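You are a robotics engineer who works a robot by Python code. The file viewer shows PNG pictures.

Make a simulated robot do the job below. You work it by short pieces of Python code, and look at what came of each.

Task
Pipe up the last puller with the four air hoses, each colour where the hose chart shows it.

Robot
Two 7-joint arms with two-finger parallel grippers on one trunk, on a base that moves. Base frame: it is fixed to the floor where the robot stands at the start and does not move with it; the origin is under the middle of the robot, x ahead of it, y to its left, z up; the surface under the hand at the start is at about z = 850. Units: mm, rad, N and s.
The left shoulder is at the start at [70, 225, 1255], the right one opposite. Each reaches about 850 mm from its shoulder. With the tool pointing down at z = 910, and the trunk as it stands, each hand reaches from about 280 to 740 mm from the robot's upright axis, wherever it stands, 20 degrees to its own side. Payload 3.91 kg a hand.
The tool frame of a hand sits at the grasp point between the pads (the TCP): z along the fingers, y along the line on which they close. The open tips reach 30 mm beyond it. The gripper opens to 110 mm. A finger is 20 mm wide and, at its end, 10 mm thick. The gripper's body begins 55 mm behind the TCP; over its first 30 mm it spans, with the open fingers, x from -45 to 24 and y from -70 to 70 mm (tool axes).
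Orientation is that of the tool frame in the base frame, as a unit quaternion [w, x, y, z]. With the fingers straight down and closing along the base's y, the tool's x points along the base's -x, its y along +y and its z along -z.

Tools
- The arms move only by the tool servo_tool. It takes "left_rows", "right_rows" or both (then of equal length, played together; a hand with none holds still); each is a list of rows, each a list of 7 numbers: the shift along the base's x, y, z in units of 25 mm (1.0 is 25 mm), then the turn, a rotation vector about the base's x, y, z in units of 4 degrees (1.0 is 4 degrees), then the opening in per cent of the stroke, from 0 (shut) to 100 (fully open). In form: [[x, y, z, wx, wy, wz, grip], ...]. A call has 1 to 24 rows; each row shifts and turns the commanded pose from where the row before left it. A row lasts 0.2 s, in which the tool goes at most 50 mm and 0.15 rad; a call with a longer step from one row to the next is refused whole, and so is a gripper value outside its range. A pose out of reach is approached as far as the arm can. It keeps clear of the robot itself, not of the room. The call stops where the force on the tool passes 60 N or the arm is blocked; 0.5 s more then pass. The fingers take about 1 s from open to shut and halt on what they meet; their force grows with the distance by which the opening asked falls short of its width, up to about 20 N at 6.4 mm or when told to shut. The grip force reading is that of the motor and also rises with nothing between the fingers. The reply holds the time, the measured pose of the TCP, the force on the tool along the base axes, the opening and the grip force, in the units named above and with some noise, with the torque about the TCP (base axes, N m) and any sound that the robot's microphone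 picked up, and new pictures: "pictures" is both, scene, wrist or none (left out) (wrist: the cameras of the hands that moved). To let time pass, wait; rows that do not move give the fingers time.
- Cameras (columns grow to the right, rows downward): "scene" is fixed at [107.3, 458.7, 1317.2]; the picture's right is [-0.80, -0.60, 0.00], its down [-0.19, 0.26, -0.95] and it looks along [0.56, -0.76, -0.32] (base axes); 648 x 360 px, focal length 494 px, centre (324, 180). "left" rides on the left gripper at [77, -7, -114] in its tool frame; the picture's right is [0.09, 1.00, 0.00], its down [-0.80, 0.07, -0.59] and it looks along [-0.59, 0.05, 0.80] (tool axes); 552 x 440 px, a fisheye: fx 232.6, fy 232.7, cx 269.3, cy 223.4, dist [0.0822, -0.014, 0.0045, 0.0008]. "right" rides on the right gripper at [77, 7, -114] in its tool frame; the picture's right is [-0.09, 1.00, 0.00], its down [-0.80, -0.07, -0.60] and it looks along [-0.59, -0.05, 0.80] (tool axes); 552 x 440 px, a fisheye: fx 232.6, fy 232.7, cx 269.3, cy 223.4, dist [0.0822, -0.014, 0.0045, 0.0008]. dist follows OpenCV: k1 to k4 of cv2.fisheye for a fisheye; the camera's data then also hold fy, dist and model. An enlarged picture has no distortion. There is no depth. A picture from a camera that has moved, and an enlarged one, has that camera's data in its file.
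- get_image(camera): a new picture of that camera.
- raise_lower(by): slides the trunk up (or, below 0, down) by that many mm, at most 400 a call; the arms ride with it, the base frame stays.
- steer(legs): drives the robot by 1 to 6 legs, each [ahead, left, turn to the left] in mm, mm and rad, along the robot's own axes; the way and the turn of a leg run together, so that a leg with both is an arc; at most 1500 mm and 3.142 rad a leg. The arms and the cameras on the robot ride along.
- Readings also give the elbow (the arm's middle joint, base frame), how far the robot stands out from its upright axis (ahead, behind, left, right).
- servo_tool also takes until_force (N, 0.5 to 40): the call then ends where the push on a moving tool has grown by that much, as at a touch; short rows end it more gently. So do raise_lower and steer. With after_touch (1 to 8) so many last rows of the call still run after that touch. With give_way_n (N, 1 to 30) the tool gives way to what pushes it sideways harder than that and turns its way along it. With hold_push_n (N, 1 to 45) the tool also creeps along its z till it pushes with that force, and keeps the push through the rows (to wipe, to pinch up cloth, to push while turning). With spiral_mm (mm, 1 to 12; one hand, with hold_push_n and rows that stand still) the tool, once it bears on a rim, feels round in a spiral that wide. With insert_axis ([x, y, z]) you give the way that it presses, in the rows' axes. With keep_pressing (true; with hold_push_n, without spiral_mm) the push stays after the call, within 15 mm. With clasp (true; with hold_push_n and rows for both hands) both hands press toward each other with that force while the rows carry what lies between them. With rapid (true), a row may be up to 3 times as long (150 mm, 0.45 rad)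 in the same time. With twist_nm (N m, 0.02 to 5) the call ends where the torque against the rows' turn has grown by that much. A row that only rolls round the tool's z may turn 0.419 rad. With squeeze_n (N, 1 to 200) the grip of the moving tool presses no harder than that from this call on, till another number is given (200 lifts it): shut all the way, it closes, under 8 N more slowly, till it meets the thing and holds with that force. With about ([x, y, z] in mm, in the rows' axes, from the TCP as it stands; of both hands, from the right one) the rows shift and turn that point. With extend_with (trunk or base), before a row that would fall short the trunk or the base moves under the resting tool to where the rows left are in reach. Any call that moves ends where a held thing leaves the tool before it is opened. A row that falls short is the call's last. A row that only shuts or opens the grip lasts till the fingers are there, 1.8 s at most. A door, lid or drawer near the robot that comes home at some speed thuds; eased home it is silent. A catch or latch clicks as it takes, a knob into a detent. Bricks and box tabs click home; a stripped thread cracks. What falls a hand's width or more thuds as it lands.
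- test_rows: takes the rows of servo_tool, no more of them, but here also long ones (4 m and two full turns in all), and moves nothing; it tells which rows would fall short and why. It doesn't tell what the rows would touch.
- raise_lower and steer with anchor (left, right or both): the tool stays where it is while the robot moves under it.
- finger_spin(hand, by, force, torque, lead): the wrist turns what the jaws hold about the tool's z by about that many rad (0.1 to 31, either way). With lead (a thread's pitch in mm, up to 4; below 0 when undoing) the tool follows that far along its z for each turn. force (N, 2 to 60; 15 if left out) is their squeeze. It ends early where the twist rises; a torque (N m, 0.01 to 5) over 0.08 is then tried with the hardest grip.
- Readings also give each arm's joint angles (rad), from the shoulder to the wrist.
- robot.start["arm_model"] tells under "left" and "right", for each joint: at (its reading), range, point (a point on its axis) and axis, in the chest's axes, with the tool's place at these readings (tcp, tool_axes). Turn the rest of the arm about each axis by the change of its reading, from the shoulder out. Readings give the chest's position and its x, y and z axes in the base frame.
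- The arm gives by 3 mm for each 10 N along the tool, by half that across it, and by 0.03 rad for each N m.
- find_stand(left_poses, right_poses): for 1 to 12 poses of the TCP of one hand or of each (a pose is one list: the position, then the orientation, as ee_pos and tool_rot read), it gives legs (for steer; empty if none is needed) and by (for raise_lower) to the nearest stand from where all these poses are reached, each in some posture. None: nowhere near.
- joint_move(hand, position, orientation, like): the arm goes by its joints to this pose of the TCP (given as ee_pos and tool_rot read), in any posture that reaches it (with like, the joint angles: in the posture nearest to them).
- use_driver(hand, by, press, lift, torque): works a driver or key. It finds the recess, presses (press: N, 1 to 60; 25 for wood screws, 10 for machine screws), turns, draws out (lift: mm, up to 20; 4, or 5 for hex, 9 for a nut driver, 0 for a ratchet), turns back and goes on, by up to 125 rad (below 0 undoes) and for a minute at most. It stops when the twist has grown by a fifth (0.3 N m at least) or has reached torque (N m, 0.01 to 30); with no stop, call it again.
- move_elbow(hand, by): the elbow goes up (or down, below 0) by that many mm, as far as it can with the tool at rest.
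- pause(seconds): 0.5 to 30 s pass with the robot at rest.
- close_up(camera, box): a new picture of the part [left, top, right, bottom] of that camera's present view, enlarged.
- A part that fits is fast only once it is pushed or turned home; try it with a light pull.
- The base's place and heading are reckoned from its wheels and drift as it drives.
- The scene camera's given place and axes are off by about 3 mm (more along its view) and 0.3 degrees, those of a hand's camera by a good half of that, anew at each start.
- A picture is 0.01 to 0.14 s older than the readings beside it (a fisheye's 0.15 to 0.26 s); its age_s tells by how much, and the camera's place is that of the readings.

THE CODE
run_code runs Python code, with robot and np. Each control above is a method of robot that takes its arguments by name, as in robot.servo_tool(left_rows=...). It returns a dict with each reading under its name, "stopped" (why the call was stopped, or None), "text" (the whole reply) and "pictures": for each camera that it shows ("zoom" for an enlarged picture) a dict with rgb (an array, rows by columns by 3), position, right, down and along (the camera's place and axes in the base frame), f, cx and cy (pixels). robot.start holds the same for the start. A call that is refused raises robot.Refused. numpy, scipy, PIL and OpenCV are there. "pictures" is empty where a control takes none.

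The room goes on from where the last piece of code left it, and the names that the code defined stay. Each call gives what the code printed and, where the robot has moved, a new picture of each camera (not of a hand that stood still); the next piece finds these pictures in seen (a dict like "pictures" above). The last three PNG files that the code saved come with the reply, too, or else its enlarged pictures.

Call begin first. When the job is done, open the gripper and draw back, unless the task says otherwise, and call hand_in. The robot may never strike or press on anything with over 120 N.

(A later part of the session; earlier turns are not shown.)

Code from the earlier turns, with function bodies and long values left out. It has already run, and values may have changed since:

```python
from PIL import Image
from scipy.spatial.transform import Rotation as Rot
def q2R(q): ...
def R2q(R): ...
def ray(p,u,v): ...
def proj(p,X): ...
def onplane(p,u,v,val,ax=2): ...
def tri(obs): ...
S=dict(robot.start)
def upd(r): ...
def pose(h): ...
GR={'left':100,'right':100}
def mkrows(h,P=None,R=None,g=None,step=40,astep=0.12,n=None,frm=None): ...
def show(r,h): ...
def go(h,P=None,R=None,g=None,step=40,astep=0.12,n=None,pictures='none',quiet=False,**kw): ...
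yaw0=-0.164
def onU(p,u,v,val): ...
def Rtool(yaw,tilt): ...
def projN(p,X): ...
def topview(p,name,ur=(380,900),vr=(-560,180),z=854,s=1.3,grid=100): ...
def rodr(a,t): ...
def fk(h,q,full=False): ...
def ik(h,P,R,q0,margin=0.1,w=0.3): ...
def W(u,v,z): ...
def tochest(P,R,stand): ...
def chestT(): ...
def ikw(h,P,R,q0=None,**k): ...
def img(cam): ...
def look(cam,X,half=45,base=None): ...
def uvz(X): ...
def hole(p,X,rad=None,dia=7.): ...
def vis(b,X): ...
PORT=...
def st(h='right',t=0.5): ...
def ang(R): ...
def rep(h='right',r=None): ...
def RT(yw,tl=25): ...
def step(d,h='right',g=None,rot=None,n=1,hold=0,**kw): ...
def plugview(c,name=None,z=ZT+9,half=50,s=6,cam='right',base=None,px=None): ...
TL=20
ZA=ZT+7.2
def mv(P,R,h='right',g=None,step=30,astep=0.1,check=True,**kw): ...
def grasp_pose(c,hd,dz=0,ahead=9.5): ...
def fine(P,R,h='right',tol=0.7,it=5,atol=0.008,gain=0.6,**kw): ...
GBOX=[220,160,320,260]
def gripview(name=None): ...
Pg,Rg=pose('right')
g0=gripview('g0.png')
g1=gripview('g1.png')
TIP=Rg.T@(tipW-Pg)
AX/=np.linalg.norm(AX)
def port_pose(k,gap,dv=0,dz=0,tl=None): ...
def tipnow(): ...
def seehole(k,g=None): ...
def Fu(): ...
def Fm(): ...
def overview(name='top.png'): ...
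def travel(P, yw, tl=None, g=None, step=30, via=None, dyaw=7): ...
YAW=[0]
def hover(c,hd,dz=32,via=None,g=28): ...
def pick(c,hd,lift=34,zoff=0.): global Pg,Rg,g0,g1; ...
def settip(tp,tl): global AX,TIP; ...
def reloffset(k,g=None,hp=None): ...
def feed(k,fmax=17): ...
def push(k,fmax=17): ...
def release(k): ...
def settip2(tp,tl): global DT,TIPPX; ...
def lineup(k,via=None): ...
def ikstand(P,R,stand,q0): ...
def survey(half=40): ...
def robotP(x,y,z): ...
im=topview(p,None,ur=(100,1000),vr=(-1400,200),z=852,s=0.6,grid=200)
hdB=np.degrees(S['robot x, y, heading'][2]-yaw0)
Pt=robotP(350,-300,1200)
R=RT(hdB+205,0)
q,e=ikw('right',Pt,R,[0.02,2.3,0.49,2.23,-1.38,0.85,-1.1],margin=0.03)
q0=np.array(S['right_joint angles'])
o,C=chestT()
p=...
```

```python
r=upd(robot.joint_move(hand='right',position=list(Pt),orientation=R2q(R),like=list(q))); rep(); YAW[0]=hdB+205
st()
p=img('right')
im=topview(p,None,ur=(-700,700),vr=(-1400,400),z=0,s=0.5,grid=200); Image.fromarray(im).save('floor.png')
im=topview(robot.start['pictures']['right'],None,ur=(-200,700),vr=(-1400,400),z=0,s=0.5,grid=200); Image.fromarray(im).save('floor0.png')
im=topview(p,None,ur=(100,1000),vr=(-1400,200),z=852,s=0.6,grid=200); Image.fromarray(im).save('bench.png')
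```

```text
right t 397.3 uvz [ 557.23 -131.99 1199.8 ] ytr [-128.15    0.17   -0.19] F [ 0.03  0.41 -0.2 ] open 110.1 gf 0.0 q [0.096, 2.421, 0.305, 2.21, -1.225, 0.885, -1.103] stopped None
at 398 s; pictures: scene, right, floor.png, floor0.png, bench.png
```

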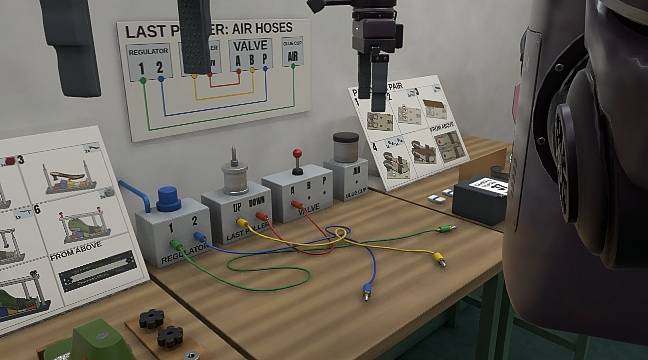

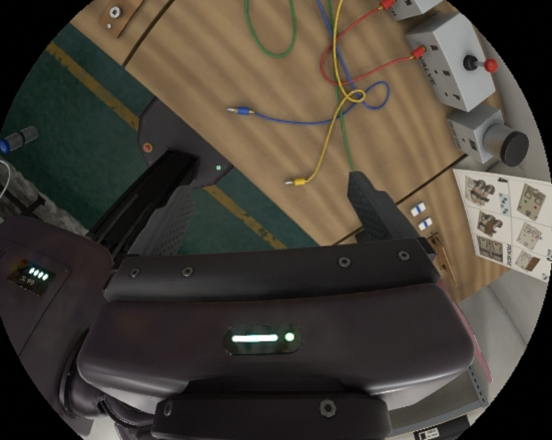

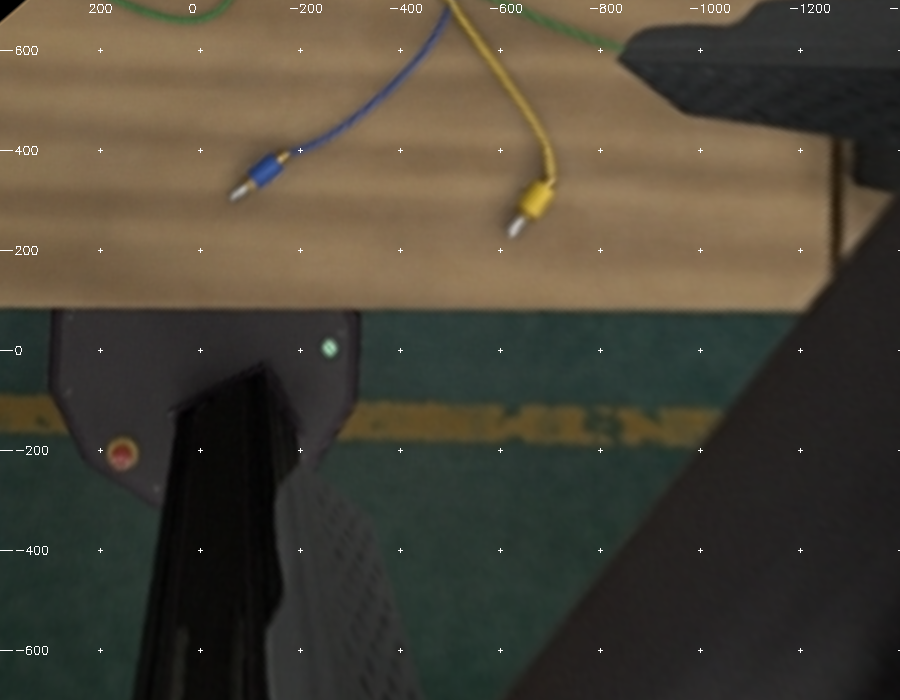

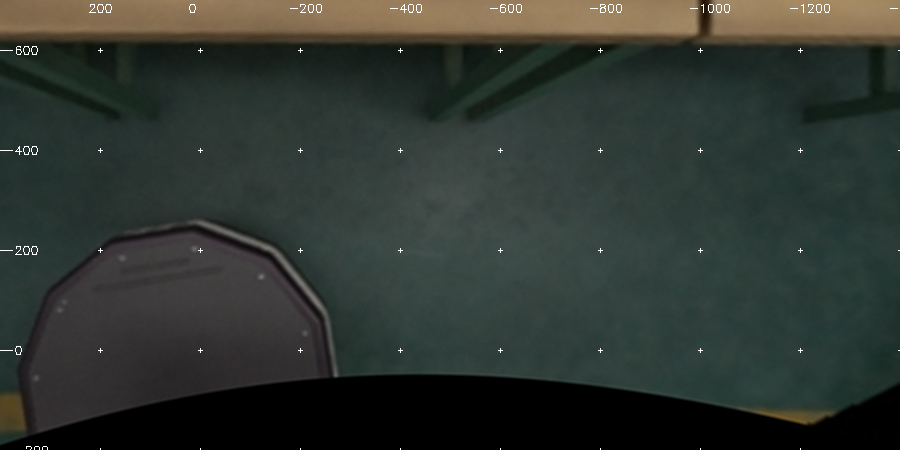

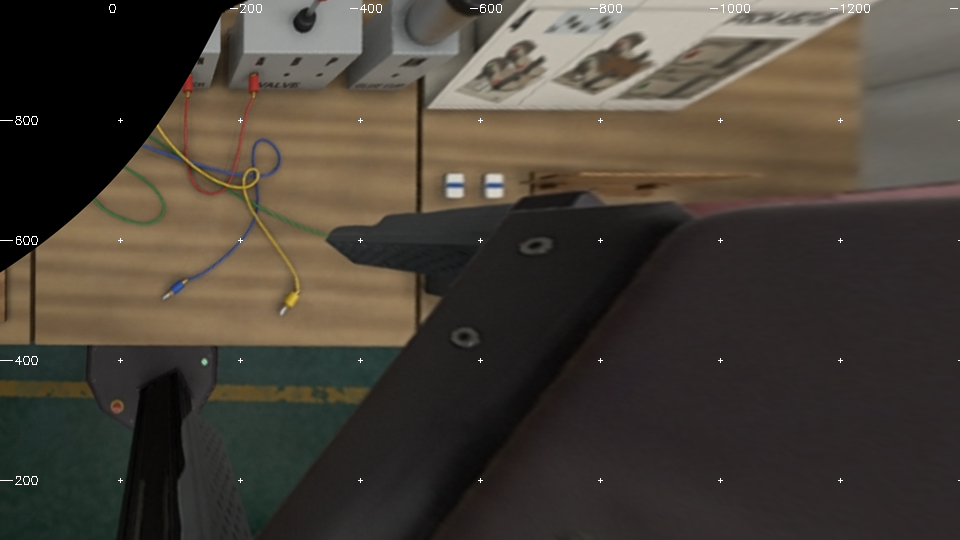

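```python
s0=robot.start['pictures']['scene']
for uv in [(590,186),(520,168),(615,172)]: print(uvz(onplane(s0,*uv,852)))
print(uvz(onU(s0,545,38,640)))
def ikstandL(P,R,stand,q0,**k):
    Pc,Rc=tochest(P,R,stand); return ik('left',Pc,Rc,np.array(q0,float),**k)
tg={'B1':((520,-95),-232),'Y1':((502,-285),-213),'G1':((572,-415),-114)}
for stand in [(112,-450,yaw0-0.15,1256),(112,-400,yaw0-0.15,1256),(112,-450,yaw0-0.15,1210),(112,-380,yaw0-0.25,1230),(112,-450,yaw0,1256)]:
    print(stand)
    for nm,(c,hd) in tg.items():
        for dz in (0,70):
            P,R=grasp_pose(c,hd,dz); q,e=ikstandL(P,R,stand,[1.7,1.1,-2,1.9,-1.2,0.2,2.5+np.radians(hd)]); print('  ',nm,dz,q,round(e,1))
    for k in ['B','P','AIR']:
        P,R=port_pose(k,-22); q,e=ikstandL(P,R,stand,[1.5,.6,-1.8,1,-1.1,0,2.2]); print('  ',k,q,round(e,1))
```

```text
[ 452.44 -969.46  852.  ]
[ 664.97 -989.21  852.  ]
[  446.13 -1158.24   852.  ]
[ 640.   -980.22 1243.07]
(112, -450, -0.314, 1256)
   B1 0 [ 1.82  1.06 -2.33  1.79 -1.37 -0.02 -1.64] 0.0
   B1 70 [ 2.08  1.08 -2.47  1.88 -1.37  0.08 -1.63] 29.0
   Y1 0 [ 1.78  0.57 -2.29  1.82 -1.21  0.28 -0.85] 0.0
   Y1 70 [ 2.03  0.58 -2.35  1.94 -1.22  0.44 -0.81] 0.0
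   G1 0 [ 1.46  0.72 -1.84  1.68 -1.03  0.16  0.69] 0.0
   G1 70 [ 1.69  0.74 -1.91  1.79 -1.06  0.28  0.81] 0.0
   B [ 1.4   0.58 -1.54  0.92 -1.12 -0.23  2.  ] 0.0
   P [ 1.39  0.47 -1.53  0.87 -1.14 -0.27  2.06] 0.0
   AIR [ 1.4   0.13 -1.52  0.58 -1.15 -0.3   2.1 ] 0.0
(112, -400, -0.314, 1256)
   B1 0 [ 1.82  0.92 -2.34  1.83 -1.33  0.04 -1.48] 0.0
   B1 70 [ 2.1   0.92 -2.47  1.95 -1.37  0.18 -1.46] 7.7
   Y1 0 [ 1.77  0.42 -2.27  1.76 -1.17  0.34 -0.75] 0.0
   Y1 70 [ 2.    0.43 -2.3   1.88 -1.18  0.5  -0.7 ] 0.0
   G1 0 [ 1.47  0.57 -1.84  1.61 -1.01  0.15  0.78] 0.0
   G1 70 [ 1.68  0.6  -1.9   1.73 -1.03  0.28  0.9 ] 0.0
   B [ 1.4   0.47 -1.55  0.87 -1.13 -0.25  2.07] 0.0
   P [ 1.39  0.34 -1.52  0.78 -1.15 -0.29  2.09] 0.0
   AIR [ 1.48 -0.15 -2.04  0.33 -1.06  0.16  2.34] 0.0
(112, -450, -0.314, 1210)
   B1 0 [ 2.03  1.06 -2.47  1.87 -1.37  0.06 -1.63] 12.3
   B1 70 [ 2.17  1.08 -2.47  1.91 -1.37  0.13 -1.63] 60.0
   Y1 0 [ 1.94  0.58 -2.33  1.9  -1.22  0.38 -0.82] 0.0
   Y1 70 [ 2.18  0.57 -2.37  1.99 -1.23  0.55 -0.8 ] 0.0
   G1 0 [ 1.61  0.74 -1.88  1.76 -1.05  0.23  0.77] 0.0
   G1 70 [ 1.84  0.75 -1.94  1.84 -1.07  0.38  0.87] 0.0
   B [ 1.55  0.6  -1.69  0.99 -1.16 -0.12  2.1 ] 0.0
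   P [ 1.54  0.49 -1.68  0.94 -1.18 -0.15  2.17] 0.0
   AIR [ 1.49  0.15 -1.54  0.64 -1.23 -0.27  2.16] 0.0
(112, -380, -0.41400000000000003, 1230)
   B1 0 [ 1.98  1.04 -2.44  1.96 -1.37  0.06 -1.41] 0.0
   B1 70 [ 2.15  1.04 -2.47  2.02 -1.37  0.16 -1.38] 43.1
   Y1 0 [ 1.85  0.53 -2.28  1.87 -1.18  0.36 -0.66] 0.0
   Y1 70 [ 2.09  0.53 -2.31  1.97 -1.2   0.53 -0.63] 0.0
   G1 0 [ 1.53  0.69 -1.84  1.73 -1.02  0.15  0.88] 0.0
   G1 70 [ 1.75  0.7  -1.9   1.82 -1.05  0.28  0.99] 0.0
   B [ 1.49  0.63 -1.63  1.06 -1.17 -0.22  2.22] 0.0
   P [ 1.48  0.5  -1.61  0.98 -1.19 -0.25  2.26] 0.0
   AIR [ 1.45  0.11 -1.52  0.56 -1.22 -0.32  2.21] 0.0
(112, -450, -0.164, 1256)
   B1 0 [ 1.8   0.78 -2.34  1.68 -1.3   0.08 -1.64] 0.0
   B1 70 [ 2.06  0.76 -2.46  1.79 -1.34  0.23 -1.62] 0.0
   Y1 0 [ 1.78  0.33 -2.29  1.68 -1.18  0.36 -0.89] 0.0
   Y1 70 [ 2.    0.33 -2.32  1.8  -1.18  0.52 -0.85] 0.0
   G1 0 [ 1.5   0.47 -1.88  1.53 -1.02  0.23  0.66] 0.0
   G1 70 [ 1.7   0.49 -1.93  1.64 -1.03  0.36  0.78] 0.0
   B [ 1.42  0.24 -1.58  0.58 -1.1  -0.15  1.88] 0.0
   P [ 1.42  0.11 -1.58  0.5  -1.1  -0.17  1.92] 0.0
   AIR [ 1.49 -0.3  -2.47  0.28 -0.86  0.52  2.55] 3.3
at 398 s; pictures: none, as the robot has not moved
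```

```python
bx,by,hd=S['robot x, y, heading']; hn=yaw0-0.15
r=upd(robot.steer(legs=[[0,0,float(hn-hd)]])); print(S['robot x, y, heading'],r['stopped'])
bx,by,hd=S['robot x, y, heading']; d=W(112,-440,0)-np.array([bx,by,0]); dl=Rot.from_euler('z',-hd).apply(d); print(dl)
r=upd(robot.steer(legs=[[float(dl[0]),float(dl[1]),0]])); print(r['text']); print(uvz(chestT()[0])); rep('left'); rep('right')
```

```text
[106.8, -43.0, -0.336] None
[  70.65 -408.96    0.  ]
t: 403.0
left_ee_pos: [467.2, -396.5, 1296.6]
left_tool_rot: [0.0, 0.169, 0.986, -0.001]
left_ft_force: [-0.1, -0.1, -0.4]
left_moment: [-0.01, 0.01, 0.0]
left_opening: 110.3
left_gripper_force: 0.1
left_joint angles: [2.965, 0.494, -2.351, 1.861, -1.461, 1.096, 2.496]
left_elbow: [277.5, -154.8, 1516.5]
right_ee_pos: [269.1, -844.9, 1201.7]
right_tool_rot: [-0.001, 0.999, 0.046, -0.001]
right_ft_force: [0.3, 0.6, 0.0]
right_moment: [0.01, 0.0, -0.01]
right_opening: 110.1
right_gripper_force: 0.1
right_joint angles: [0.094, 2.423, 0.305, 2.208, -1.225, 0.885, -1.103]
right_elbow: [-39.7, -866.7, 1485.2]
trunk travel left (down, up): [-749.0, 191.0]
robot x, y, heading: [35.2, -449.6, -0.337]
stands out: [450.0, 265.0, 433.0, 495.0]
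chest position: [41.0, -448.0, 1254.7]
chest axes: [[0.9429, -0.3332, -0.0022], [0.3332, 0.9429, -0.0015], [0.0026, 0.0007, 1.0]]
[ 113.59 -435.29 1254.7 ]
left t 403.0 uvz [ 525.67 -314.9  1296.6 ] ytr [-10.06   0.02  -0.11] F [-0.08 -0.11 -0.4 ] open 110.3 gf 0.1 q [2.965, 0.494, -2.351, 1.861, -1.461, 1.096, 2.496] stopped None
right t 403.0 uvz [ 403.43 -789.63 1201.7 ] ytr [-165.33    0.11   -0.12] F [0.2  0.64 0.  ] open 110.1 gf 0.1 q [0.094, 2.423, 0.305, 2.208, -1.225, 0.885, -1.103] stopped None
at 403 s; pictures: scene, right, left
```

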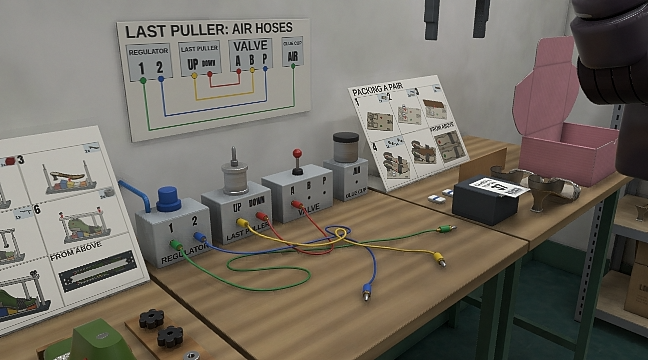

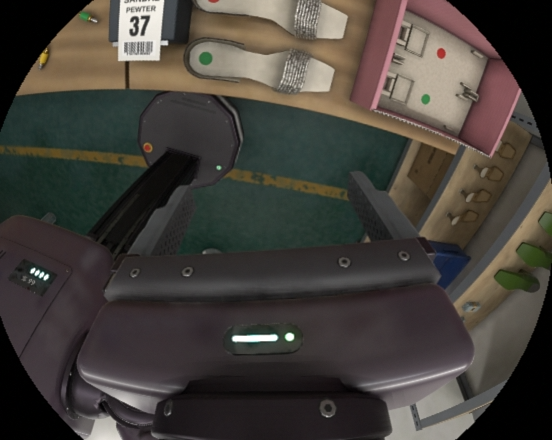

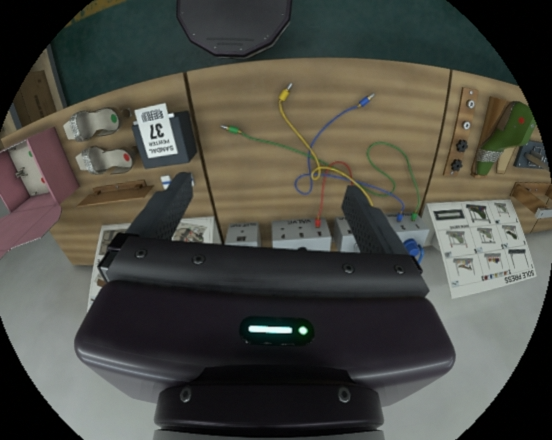

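```python
H='left'
def Fm(): return uvz(np.array(S.get(H+'_mean force',S[H+'_ft_force'])))
def tipnow():
    P,R=pose(H); return P+R@TIP
def stp(d,**k): return step(d,h=H,**k)
def gripview(name=None):
    z=robot.close_up(camera=H,box=GBOX)['pictures']['zoom']
    if name: Image.fromarray(z['rgb']).save(name)
    return z
def travel(P,yw,tl=None,g=None,step=30,via=None,dyaw=7):
    tl=TL if tl is None else tl
    p0,R0=pose(H); a=ang(R0); y0=a[0]+360*np.round((YAW[0]-a[0])/360); t0=a[1]
    pts=[p0]+(via or [])+[P]; L=np.r_[0,np.cumsum([np.linalg.norm(b-a_) for a_,b in zip(pts,pts[1:])])]
    n=max(1,int(np.ceil(max(L[-1]/step,abs(yw-y0)/dyaw,abs(tl-t0)/5))))
    rows=[];prev=(p0,R0)
    if g is not None: GR[H]=g
    for i in range(1,n+1):
        s=i/n; p=np.array([np.interp(s*L[-1],L,[q[j] for q in pts]) for j in range(3)]); R=RT(y0+(yw-y0)*s,t0+(tl-t0)*s)
        rows+=mkrows(H,p,R,n=1,frm=prev); prev=(p,R)
    while rows:
        ch=rows[:22]; rows=rows[22:]
        t=robot.test_rows(**{H+'_rows':ch})['text']
        if 'every row is in reach' not in t: print('NOT MOVED:',t); raise RuntimeError('reach')
        if not rows: ch=ch+[[0,0,0,0,0,0,GR[H]]]*2
        r=upd(robot.servo_tool(**{H+'_rows':ch},pictures='none'))
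        YAW[0]=y0+(yw-y0)*(1-len(rows)/n)
        if r['stopped'] or 'out of reach' in r['text']: rep(H); raise RuntimeError('stopped')
    YAW[0]=yw
def hover(c,hd,dz=32,via=None,g=28,up=30):
    P,R=grasp_pose(c,hd,dz+up); travel(P,hd,via=via,g=g)
    P,R=grasp_pose(c,hd,dz); travel(P,hd,step=15); st(H); rep(H)
    zr,_=plugview(c,'r.png',z=ZA,half=40,s=8,cam=H); return zr
def pick(c,hd,lift=34,zoff=0.):
    global Pg,Rg,g0,g1
    P,R=grasp_pose(c,hd,18+zoff); travel(P,hd,step=10); fine(P,R,h=H,tol=1.0,it=2)
    P,R=grasp_pose(c,hd,5+zoff); mv(P,R,h=H,step=5,until_force=5); fine(P,R,h=H,it=3,until_force=5)
    P,R=grasp_pose(c,hd,0.3+zoff); fine(P,R,h=H,until_force=4); rep(H); print('err',uvz(pose(H)[0]-P))
    if S[H+'_ft_force'][2]>2.5: stp((0,0,1),hold=2); rep(H)
    gripview('gpre.png')
    stp((0,0,0),g=0,hold=3); rep(H)
    Pg,Rg=pose(H); g0=gripview('g0.png')
    if lift: stp((0,0,lift),n=4,hold=2); rep(H); g1=gripview('g1.png')
def lineup(k,via=None):
    P,R=port_pose(k,45,dz=8); travel(P,0,tl=ang(R)[1],via=via,step=20)
    P,R=port_pose(k,14); mv(P,R,h=H,step=6,until_force=5); fine(P,R,h=H,it=3,until_force=4); st(H); rep(H)
    print('tip-port',uvz(tipnow()-PORT[k]))
    off=reloffset(k)
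    s1=look('scene',PORT[k]+W(-15,-12,0),54); Image.fromarray(s1['rgb']).save('s1.png')
    return off
def feed(k,fmax=17):
    P,R=port_pose(k,4); mv(P,R,h=H,step=3,until_force=4); fine(P,R,h=H,it=3,until_force=4); print('tip',uvz(tipnow()-PORT[k]),Fm())
    gripview('g0.png'); return push(k,fmax)
def push(k,fmax=17):
    snapped=False
    for i in range(24):
        e=uvz(tipnow()-PORT[k]); c=-0.3*e*(e[0]<2)
        stp((2,c[1],c[2]),n=2,hold=3); e=uvz(tipnow()-PORT[k]); F=Fm()
        hs=[l for l in S['text'].split('\n') if 'heard' in l]; print('  tip',e,F,hs)
        if any('snap' in l or 'click' in l for l in hs): snapped=True
        if S['stopped']: break
        if snapped and F[0]<-9: break
        if e[0]<5 and F[0]<-6.5: print('on the rim?'); break
        if F[0]<-fmax: break
    return snapped
def release(k):
    e0=uvz(tipnow()-PORT[k])[0]
    for i in range(14):
        stp((-1.5,0,0),n=1,hold=3); e=uvz(tipnow()-PORT[k])
        if Fm()[0]>4.5: break
        if e[0]<e0-5: print('came out'); raise RuntimeError
    print('pull test',e,Fm())
    stp((2,0,0),hold=3)
    stp((0,0,0),g=26,hold=3); rep(H)
    stp((-15,0,25),n=4); stp((-45,0,40),n=4,hold=2); rep(H)
    s1=look('scene',PORT[k]+W(-15,-12,0),54); Image.fromarray(s1['rgb']).save('s1.png')
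YAW[0]=-10
travel(W(690,-330,1060),0,g=100); rep(H); st(H)
z=look(H,W(853,-340,892),100); print([ (k,proj(z,PORT[k])) for k in ['B','P','AIR']])
```

```text
left t 406.6 uvz [ 690.72 -332.9  1060.5 ] ytr [ 0.12 19.96  0.24] F [-0.15 -0.33  0.2 ] open 110.3 gf 0.0 q [2.138, 0.682, -2.135, 1.806, -1.18, 0.04, 2.826] stopped None
[('B', array([408.58, 302.34])), ('P', array([330.79, 296.34])), ('AIR', array([146.15, 282.08]))]
at 407 s; pictures: scene, left, 640_zoom.png
```

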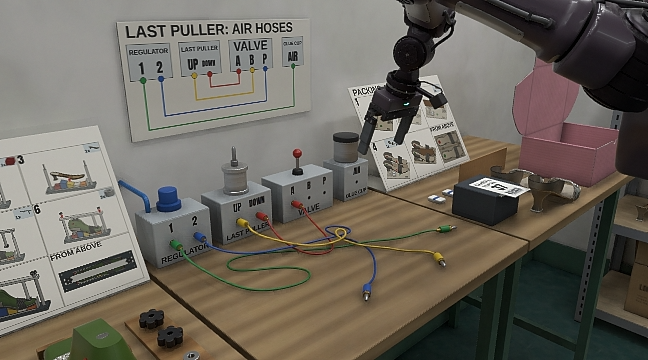

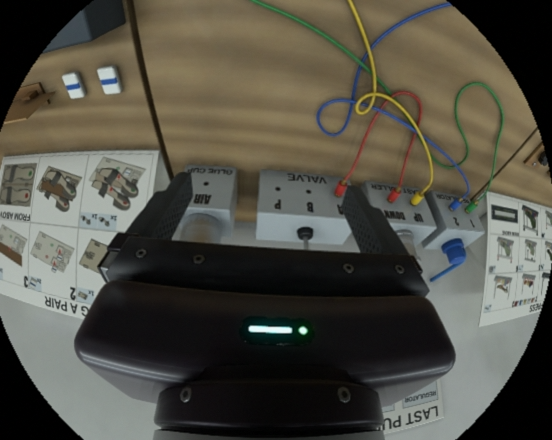

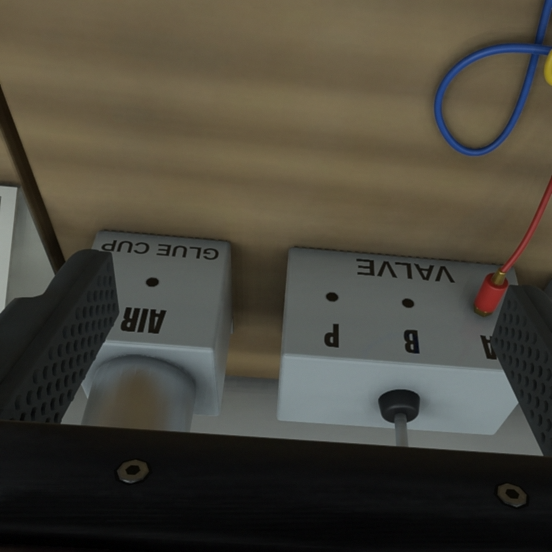

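```python
PE={k:PORT[k]+W(2,1,-2) for k in ['B','P','AIR']}
obs={k:[] for k in PE}
def survey(half=40):
    upd(robot.pause(seconds=0.7))
    b=img(H)
    for k in PE:
        if not vis(b,PE[k]): continue
        z=look(H,PE[k],half,b); h=hole(z,PE[k],dia=8,rad=int(13*z['f']/np.linalg.norm(PE[k]-z['position'])))
        print(k,None if h is None else uvz(onU(z,h[0],h[1],851)),end=' | ')
        if h: obs[k].append((z,h[0],h[1]))
    print()
survey()
for (u,v,z_,yw,tl) in [(770,-410,985,0,20),(740,-400,935,0,22),(750,-290,945,0,22),(775,-270,1000,0,20),(720,-140,1010,-15,20)]:
    travel(W(u,v,z_),yw,tl,g=100); survey()
for k in obs:
    if len(obs[k])>1:
        X,e=tri(obs[k]); print(k,uvz(X),e)
travel(W(700,-370,990),-20,g=28); travel(W(680,-400,895),-20,step=15); st(H); rep(H)
r=upd(robot.servo_tool(left_rows=[[0,0,-0.04,0,0,0,28]]*20,until_force=3,pictures='none')); rep(H)
for i in range(4):
    stp((0,0,-0.6),hold=3); print(pose(H)[0][2],Fm())
    if Fm()[2]>3: break
stp((0,0,50),n=3,hold=2); rep(H)
```

```text
B [ 851.   -259.65  895.73] | P [ 851.   -308.84  895.26] | AIR [ 851.   -422.37  894.48] | 
AIR [ 851.   -424.12  895.14] | 
AIR [ 851.   -423.28  894.67] | 
B [ 851.   -259.07  895.73] | P [ 851.   -308.17  895.48] | 
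B [ 851.   -258.38  894.81] | P [ 851.   -307.85  894.45] | 
B [ 851.   -257.53  895.42] | AIR [ 851.   -421.95  894.07] | 
B [ 852.69 -258.66  894.06] [0.47, 0.59, 0.77, 0.15]
P [ 851.28 -308.28  894.86] [0.53, 0.4, 0.66]
AIR [ 852.56 -423.48  893.38] [0.71, 0.77, 0.43, 0.47]
left t 425.3 uvz [ 680.51 -400.47  895.2 ] ytr [-19.9   20.35   0.08] F [-1.09 -0.18  0.4 ] open 30.7 gf 0.1 q [1.641, 0.581, -2.053, 1.649, -0.895, -0.251, 2.431] stopped None
left t 428.9 uvz [ 681.65 -399.37  881.3 ] ytr [-20.01  20.34   0.1 ] F [-0.66  0.3   0.  ] open 30.7 gf 0.1 q [1.611, 0.574, -2.056, 1.625, -0.873, -0.264, 2.414] stopped stopped in row 15 (left hand): the force on the tool changed by as much as was asked; the commanded pose now lies on the row's line, as far along as the tool got
881.1 [-0.02  0.35  1.31]
881.5 [ 0.31 -1.38  1.7 ]
881.5 [-0.37 -0.76  4.67]
left t 432.8 uvz [ 681.31 -397.3   933.4 ] ytr [-19.9   20.35   0.08] F [-0.2   0.58 -0.2 ] open 30.8 gf 0.0 q [1.693, 0.621, -1.988, 1.698, -0.991, -0.223, 2.447] stopped None
at 433 s; pictures: scene, left, 668_zoom.png, 673_zoom.png, 674_zoom.png
```

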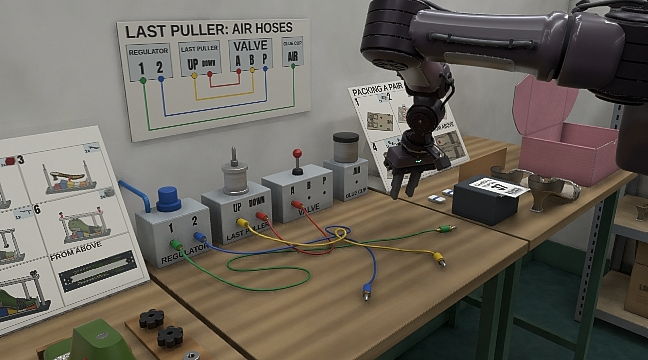

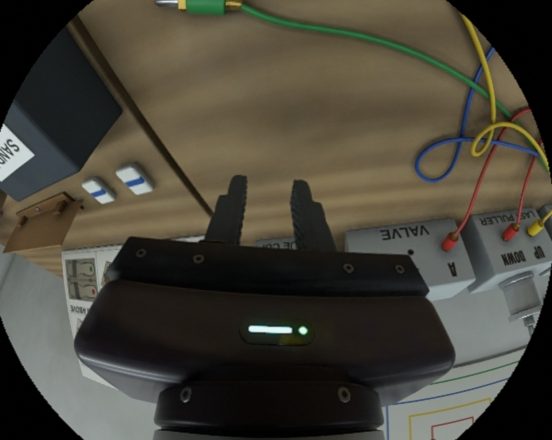

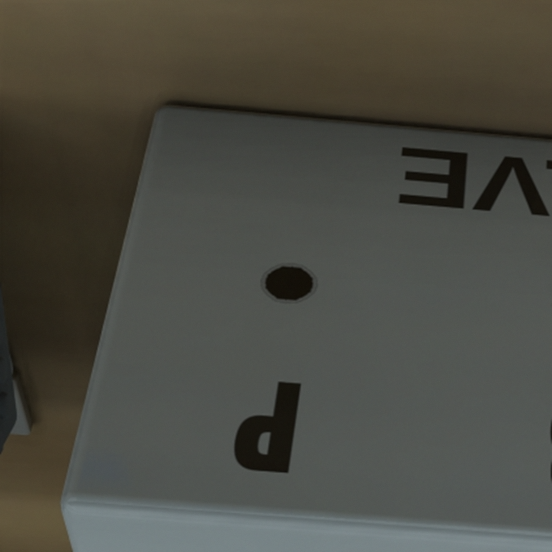

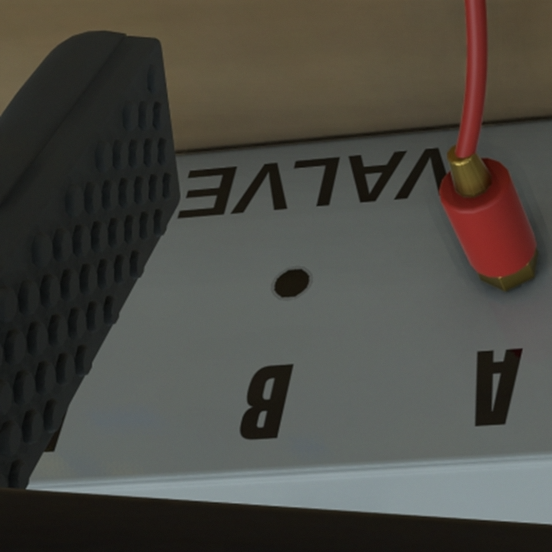

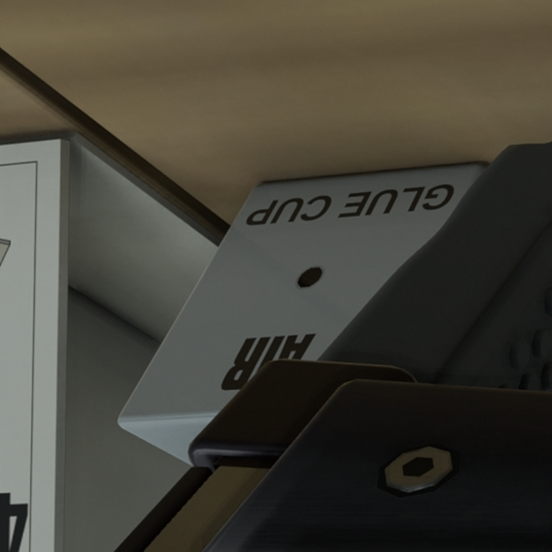

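```python
for k,v in {'B':-258.7,'P':-308.3,'AIR':-423.4}.items(): PORT[k]=W(850.5,v,895.6)
travel(W(600,-330,975),-110,via=[W(670,-380,975)])
zr=hover((503,-284),-213)
```

```text
left t 441.7 uvz [ 511.34 -288.99  918.  ] ytr [147.05  20.05   0.23] F [ 0.59  0.1  -0.1 ] open 30.8 gf 0.1 q [1.936, 0.59, -2.344, 1.923, -1.187, 0.36, -0.782] stopped None
at 442 s; pictures: scene, left, r.png
```

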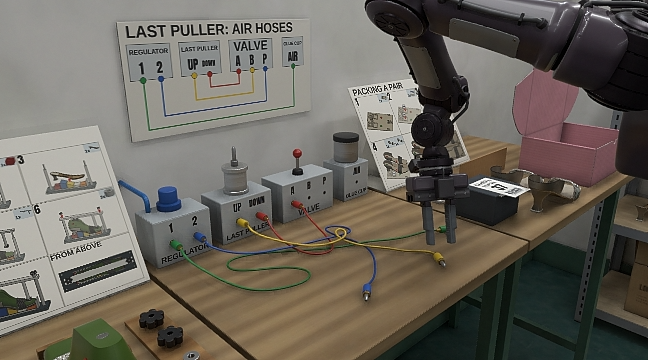

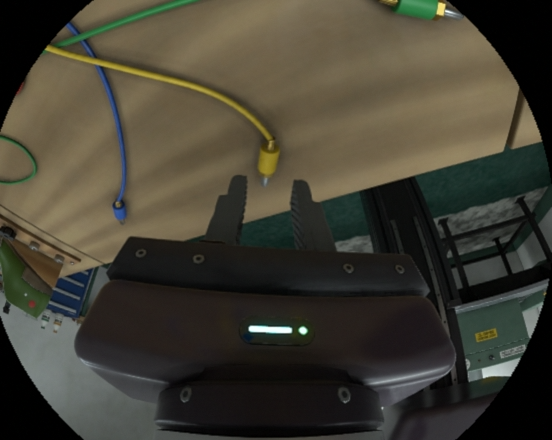

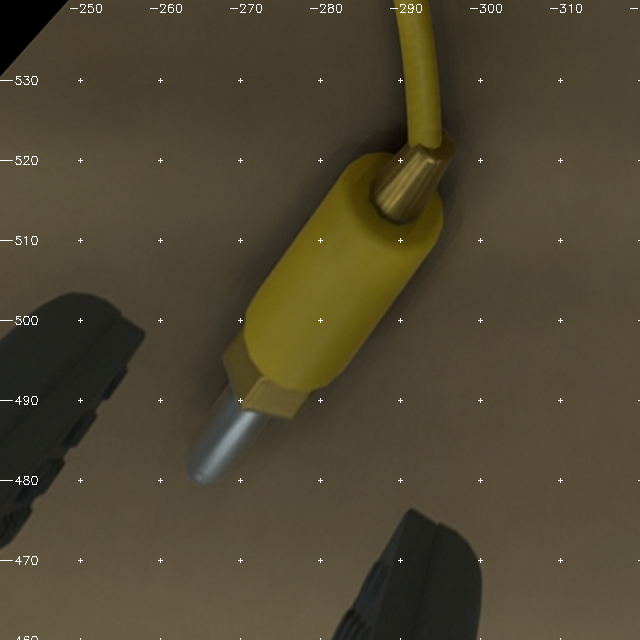

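```python
pick((506.2,-283.2),-215.1,zoff=-0.7)
```

```text
left t 451.9 uvz [ 514.57 -289.47  882.3 ] ytr [144.64  20.08  -0.08] F [0.84 0.44 0.2 ] open 30.8 gf 0.0 q [1.801, 0.571, -2.316, 1.841, -1.185, 0.271, -0.843] stopped None
err [ 0.59 -0.81 -0.3 ]
left t 453.5 uvz [ 514.19 -289.64  882.4 ] ytr [144.69  19.7    0.26] F [-0.41  0.64  0.3 ] open 14.1 gf 20.0 q [1.803, 0.576, -2.314, 1.848, -1.18, 0.262, -0.84] stopped None
left t 454.8 uvz [ 512.08 -287.96  915.9 ] ytr [144.67  19.63   0.11] F [-0.08 -0.72 -0.6 ] open 14.1 gf 20.0 q [1.88, 0.611, -2.283, 1.909, -1.243, 0.307, -0.831] stopped None
at 455 s; pictures: scene, left, gpre.png, g0.png, g1.png
```

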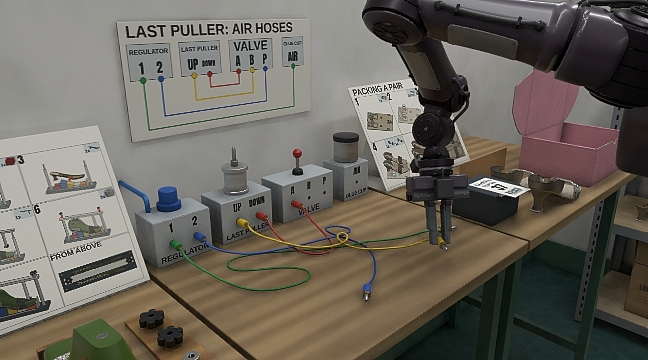

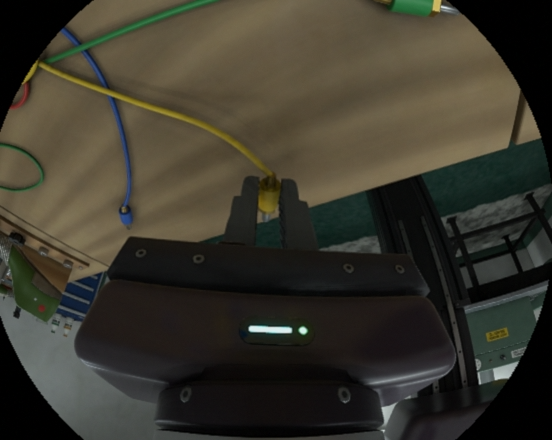

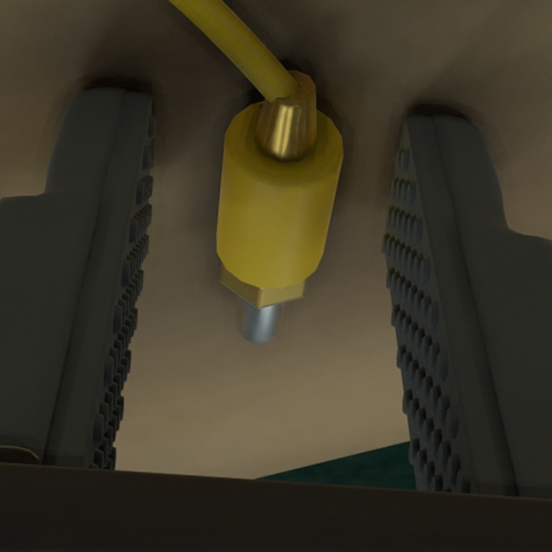

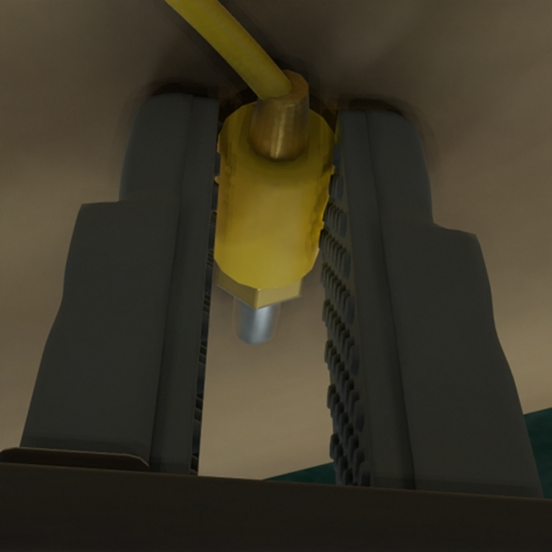

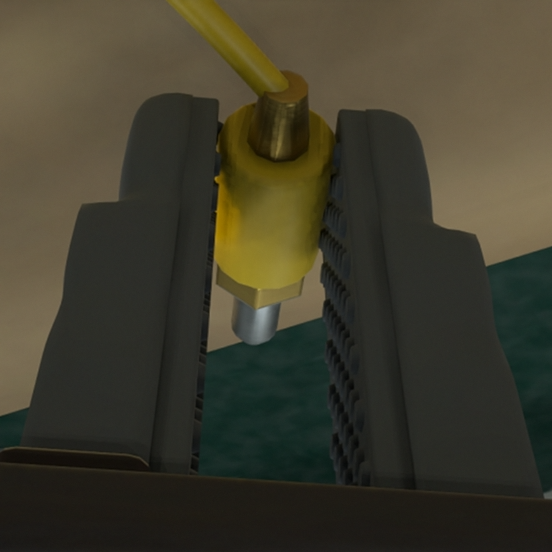

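```python
settip2((254,333),(285,85))
travel(W(565,-380,985),-140,step=15,via=[W(520,-330,960)]); rep(H)
a=robot.close_up(camera='scene',box=[200,150,500,317])['pictures']['zoom']; Image.fromarray(a['rgb']).save('a.png')
travel(W(700,-350,965),-50,step=15,via=[W(630,-385,980)]); rep(H)
a=robot.close_up(camera='scene',box=[200,150,500,317])['pictures']['zoom']; Image.fromarray(a['rgb']).save('b.png')
```

```text
TIP [-32.37   0.35  36.76] AX [-0.94  0.    0.34] len 50.350012984019855 tilt 19.69564660695283
DT 184.76674800009695
left t 457.5 uvz [ 568.6  -379.56  985.8 ] ytr [-139.68   20.11   -0.31] F [1.18 0.2  0.1 ] open 14.1 gf 19.6 q [1.819, 0.735, -1.948, 1.789, -1.203, 0.463, 0.382] stopped None
left t 460.6 uvz [ 700.1  -351.01  962.8 ] ytr [-50.27  19.96   0.16] F [-0.18 -0.74  0.4 ] open 14.2 gf 20.1 q [1.628, 0.841, -1.794, 1.656, -1.04, -0.021, 1.682] stopped None
at 461 s; pictures: scene, left, a.png, b.png
```

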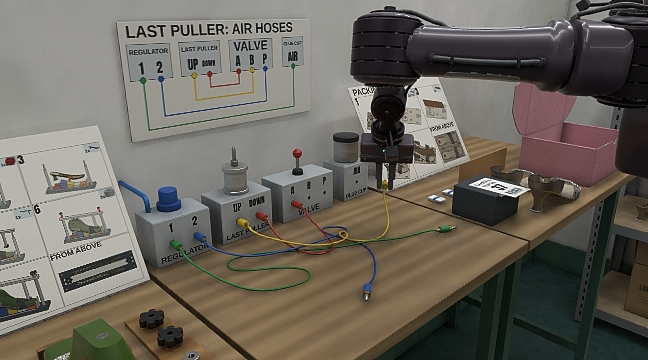

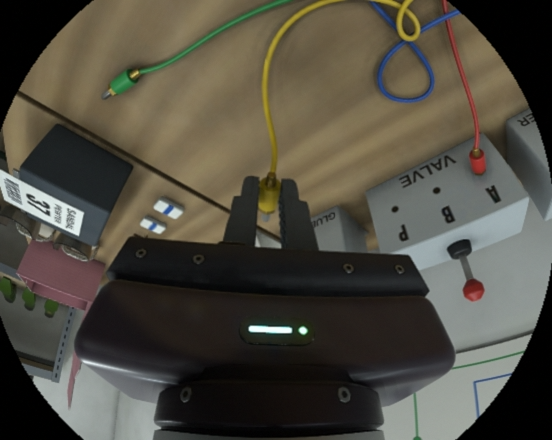

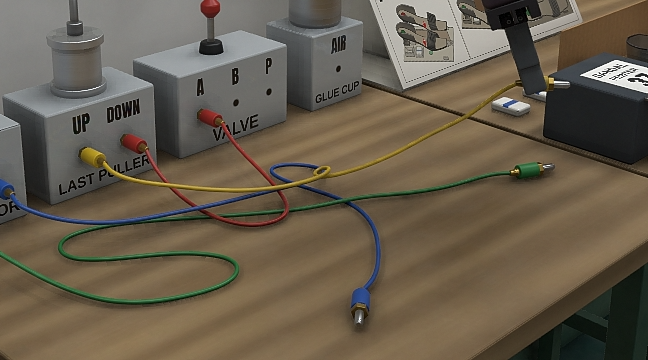

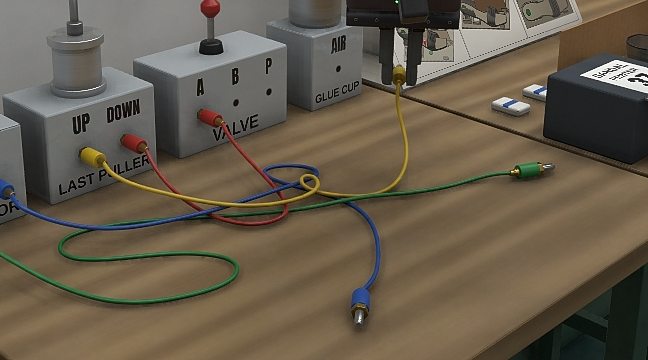

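```python
off=lineup('B')
a=robot.close_up(camera='scene',box=[200,150,500,317])['pictures']['zoom']; Image.fromarray(a['rgb']).save('b.png')
```

```text
left t 468.2 uvz [ 793.29 -259.36  918.7 ] ytr [-0.03 19.64  0.  ] F [ 0.05 -0.3  -0.1 ] open 14.1 gf 19.8 q [1.494, 0.737, -1.744, 1.248, -1.068, -0.201, 2.239] stopped None
tip-port [-14.37  -0.34  -0.64]
hole px [249.4 393.9   7.8   6.5] hole-tip [14.37  0.35  1.73]
at 468 s; pictures: scene, left, g.png, s1.png, b.png
```

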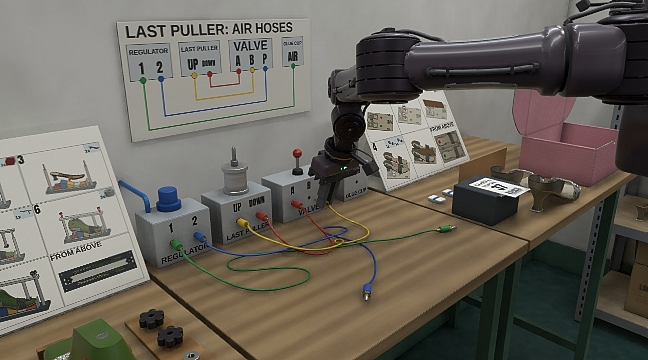

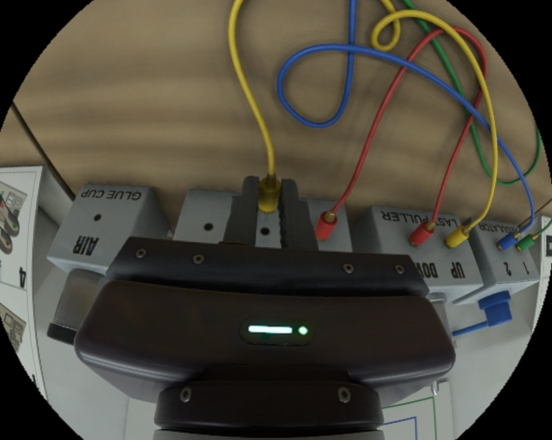

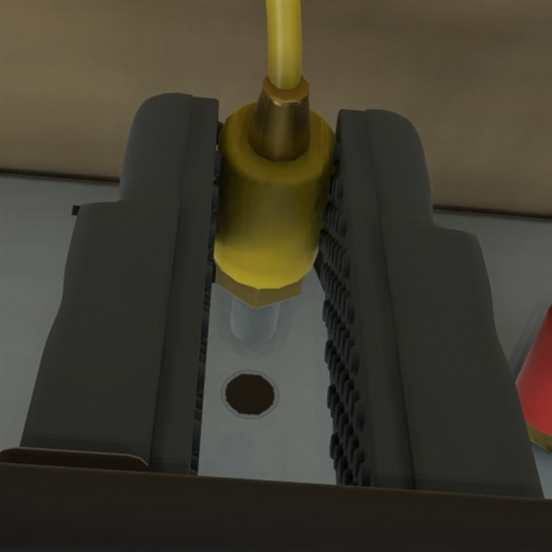

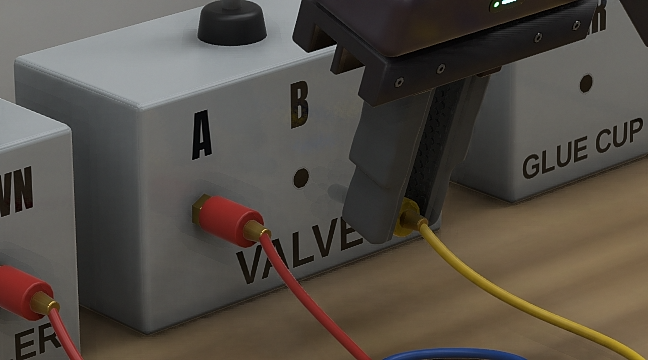

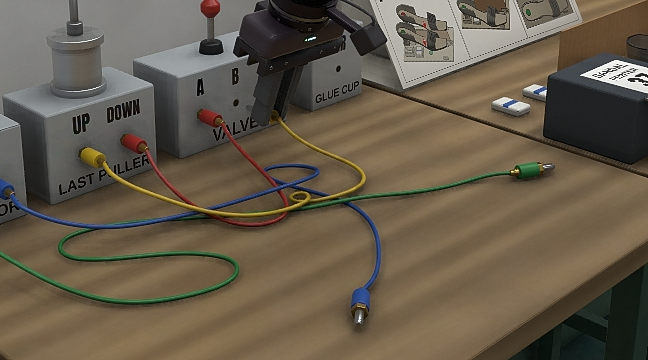

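```python
def putdown(c,hd,via=None,zoff=-0.3):
    tl=np.degrees(np.arctan2(AX[2],-AX[0]))
    P,R=grasp_pose(c,hd,40); travel(P,hd,tl=tl,via=via,step=15)
    P,R=grasp_pose(c,hd,6); travel(P,hd,tl=tl,step=8)
    P,R=grasp_pose(c,hd,zoff); fine(P,RT(hd,tl),h=H,it=3,tol=1,until_force=3); rep(H)
    stp((0,0,0),g=28,hold=4); gripview('g0.png')
    stp((0,0,45),n=4,hold=2); rep(H)
stp((-40,0,15),n=4,hold=1)
for yw in (20,30,40,50):
    P,R=grasp_pose((720,-350),yw,40); print(yw,ikw(H,P,R,margin=0.03))
for yw in (-340,-330,-320,-310):
    P,R=grasp_pose((720,-350),yw,20); print(yw,ikw(H,P,R,[1.8,.7,-2,1.5,-1.1,0,-2.8],margin=0.03))
```

```text
20 (array([ 1.46,  0.56, -1.68,  1.45, -1.34, -0.42,  2.97]), np.float64(0.0013236562807310824))
30 (array([ 1.29,  0.55, -1.41,  1.36, -1.44, -0.56,  2.97]), np.float64(16.751478707324658))
40 (array([ 1.17,  0.53, -1.24,  1.29, -1.44, -0.67,  2.97]), np.float64(38.98686236008222))
50 (array([ 0.9 ,  0.43, -0.84,  1.26, -1.44, -1.07,  2.97]), np.float64(56.554269315266275))
-340 (array([ 1.89,  0.3 , -2.46,  1.53, -0.85, -0.01, -2.97]), np.float64(0.0008117995688880435))
-330 (array([ 1.79,  0.34, -2.29,  1.45, -1.04, -0.06, -2.9 ]), np.float64(0.00047635584651465154))
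-320 (array([ 1.76,  0.29, -2.27,  1.38, -1.11, -0.02, -2.74]), np.float64(0.0004314618563707606))
-310 (array([ 1.74,  0.24, -2.27,  1.3 , -1.16,  0.03, -2.6 ]), np.float64(0.00045921714198034766))
at 470 s; pictures: scene, left
```

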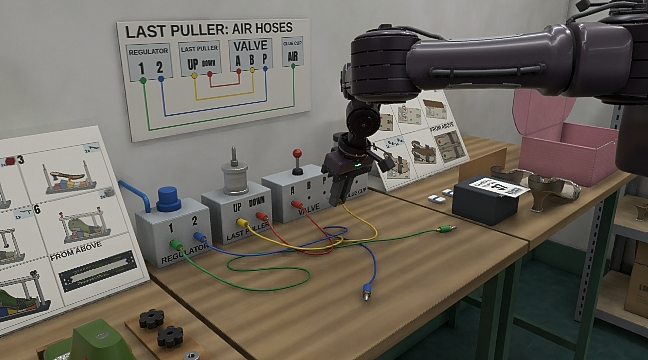

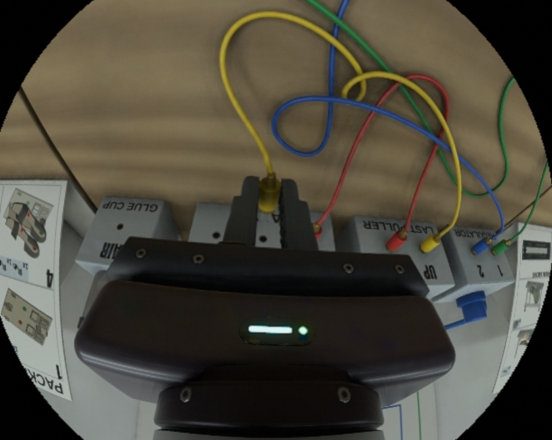

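```python
travel(W(710,-340,935),10,step=15)
putdown((715,-340),20)
travel(W(650,-340,985),-10); 
travel(W(650,-340,985),-300); rep(H)
zr=hover((715,-340),-332)
```

```text
left t 475.2 uvz [ 705.32 -343.96  882.9 ] ytr [19.96 19.53 -0.19] F [-0.51 -0.59 -0.4 ] open 14.1 gf 20.3 q [1.407, 0.593, -1.726, 1.461, -1.239, -0.443, 2.939] stopped stopped in row 3 (left hand): the force on the tool changed by as much as was asked; the commanded pose now lies on the row's line, as far along as the tool got
left t 477.9 uvz [ 705.77 -343.58  927.2 ] ytr [19.98 19.43 -0.07] F [ 0.21 -0.07  0.6 ] open 30.5 gf 0.1 q [1.47, 0.616, -1.669, 1.518, -1.353, -0.412, 2.981] stopped None
left t 489.6 uvz [ 651.01 -340.38  988.7 ] ytr [60.13 20.14  0.01] F [ 0.64 -0.81  0.2 ] open 30.5 gf 0.0 q [2.084, 0.295, -2.354, 1.7, -1.204, 0.206, -2.229] stopped None
left t 492.8 uvz [ 704.04 -346.    915.7 ] ytr [28.07 20.05 -0.15] F [ 0.48  0.79 -1.2 ] open 30.5 gf 0.1 q [1.899, 0.353, -2.386, 1.567, -0.967, -0.031, -2.862] stopped None
at 493 s; pictures: scene, left, g0.png, r.png
```

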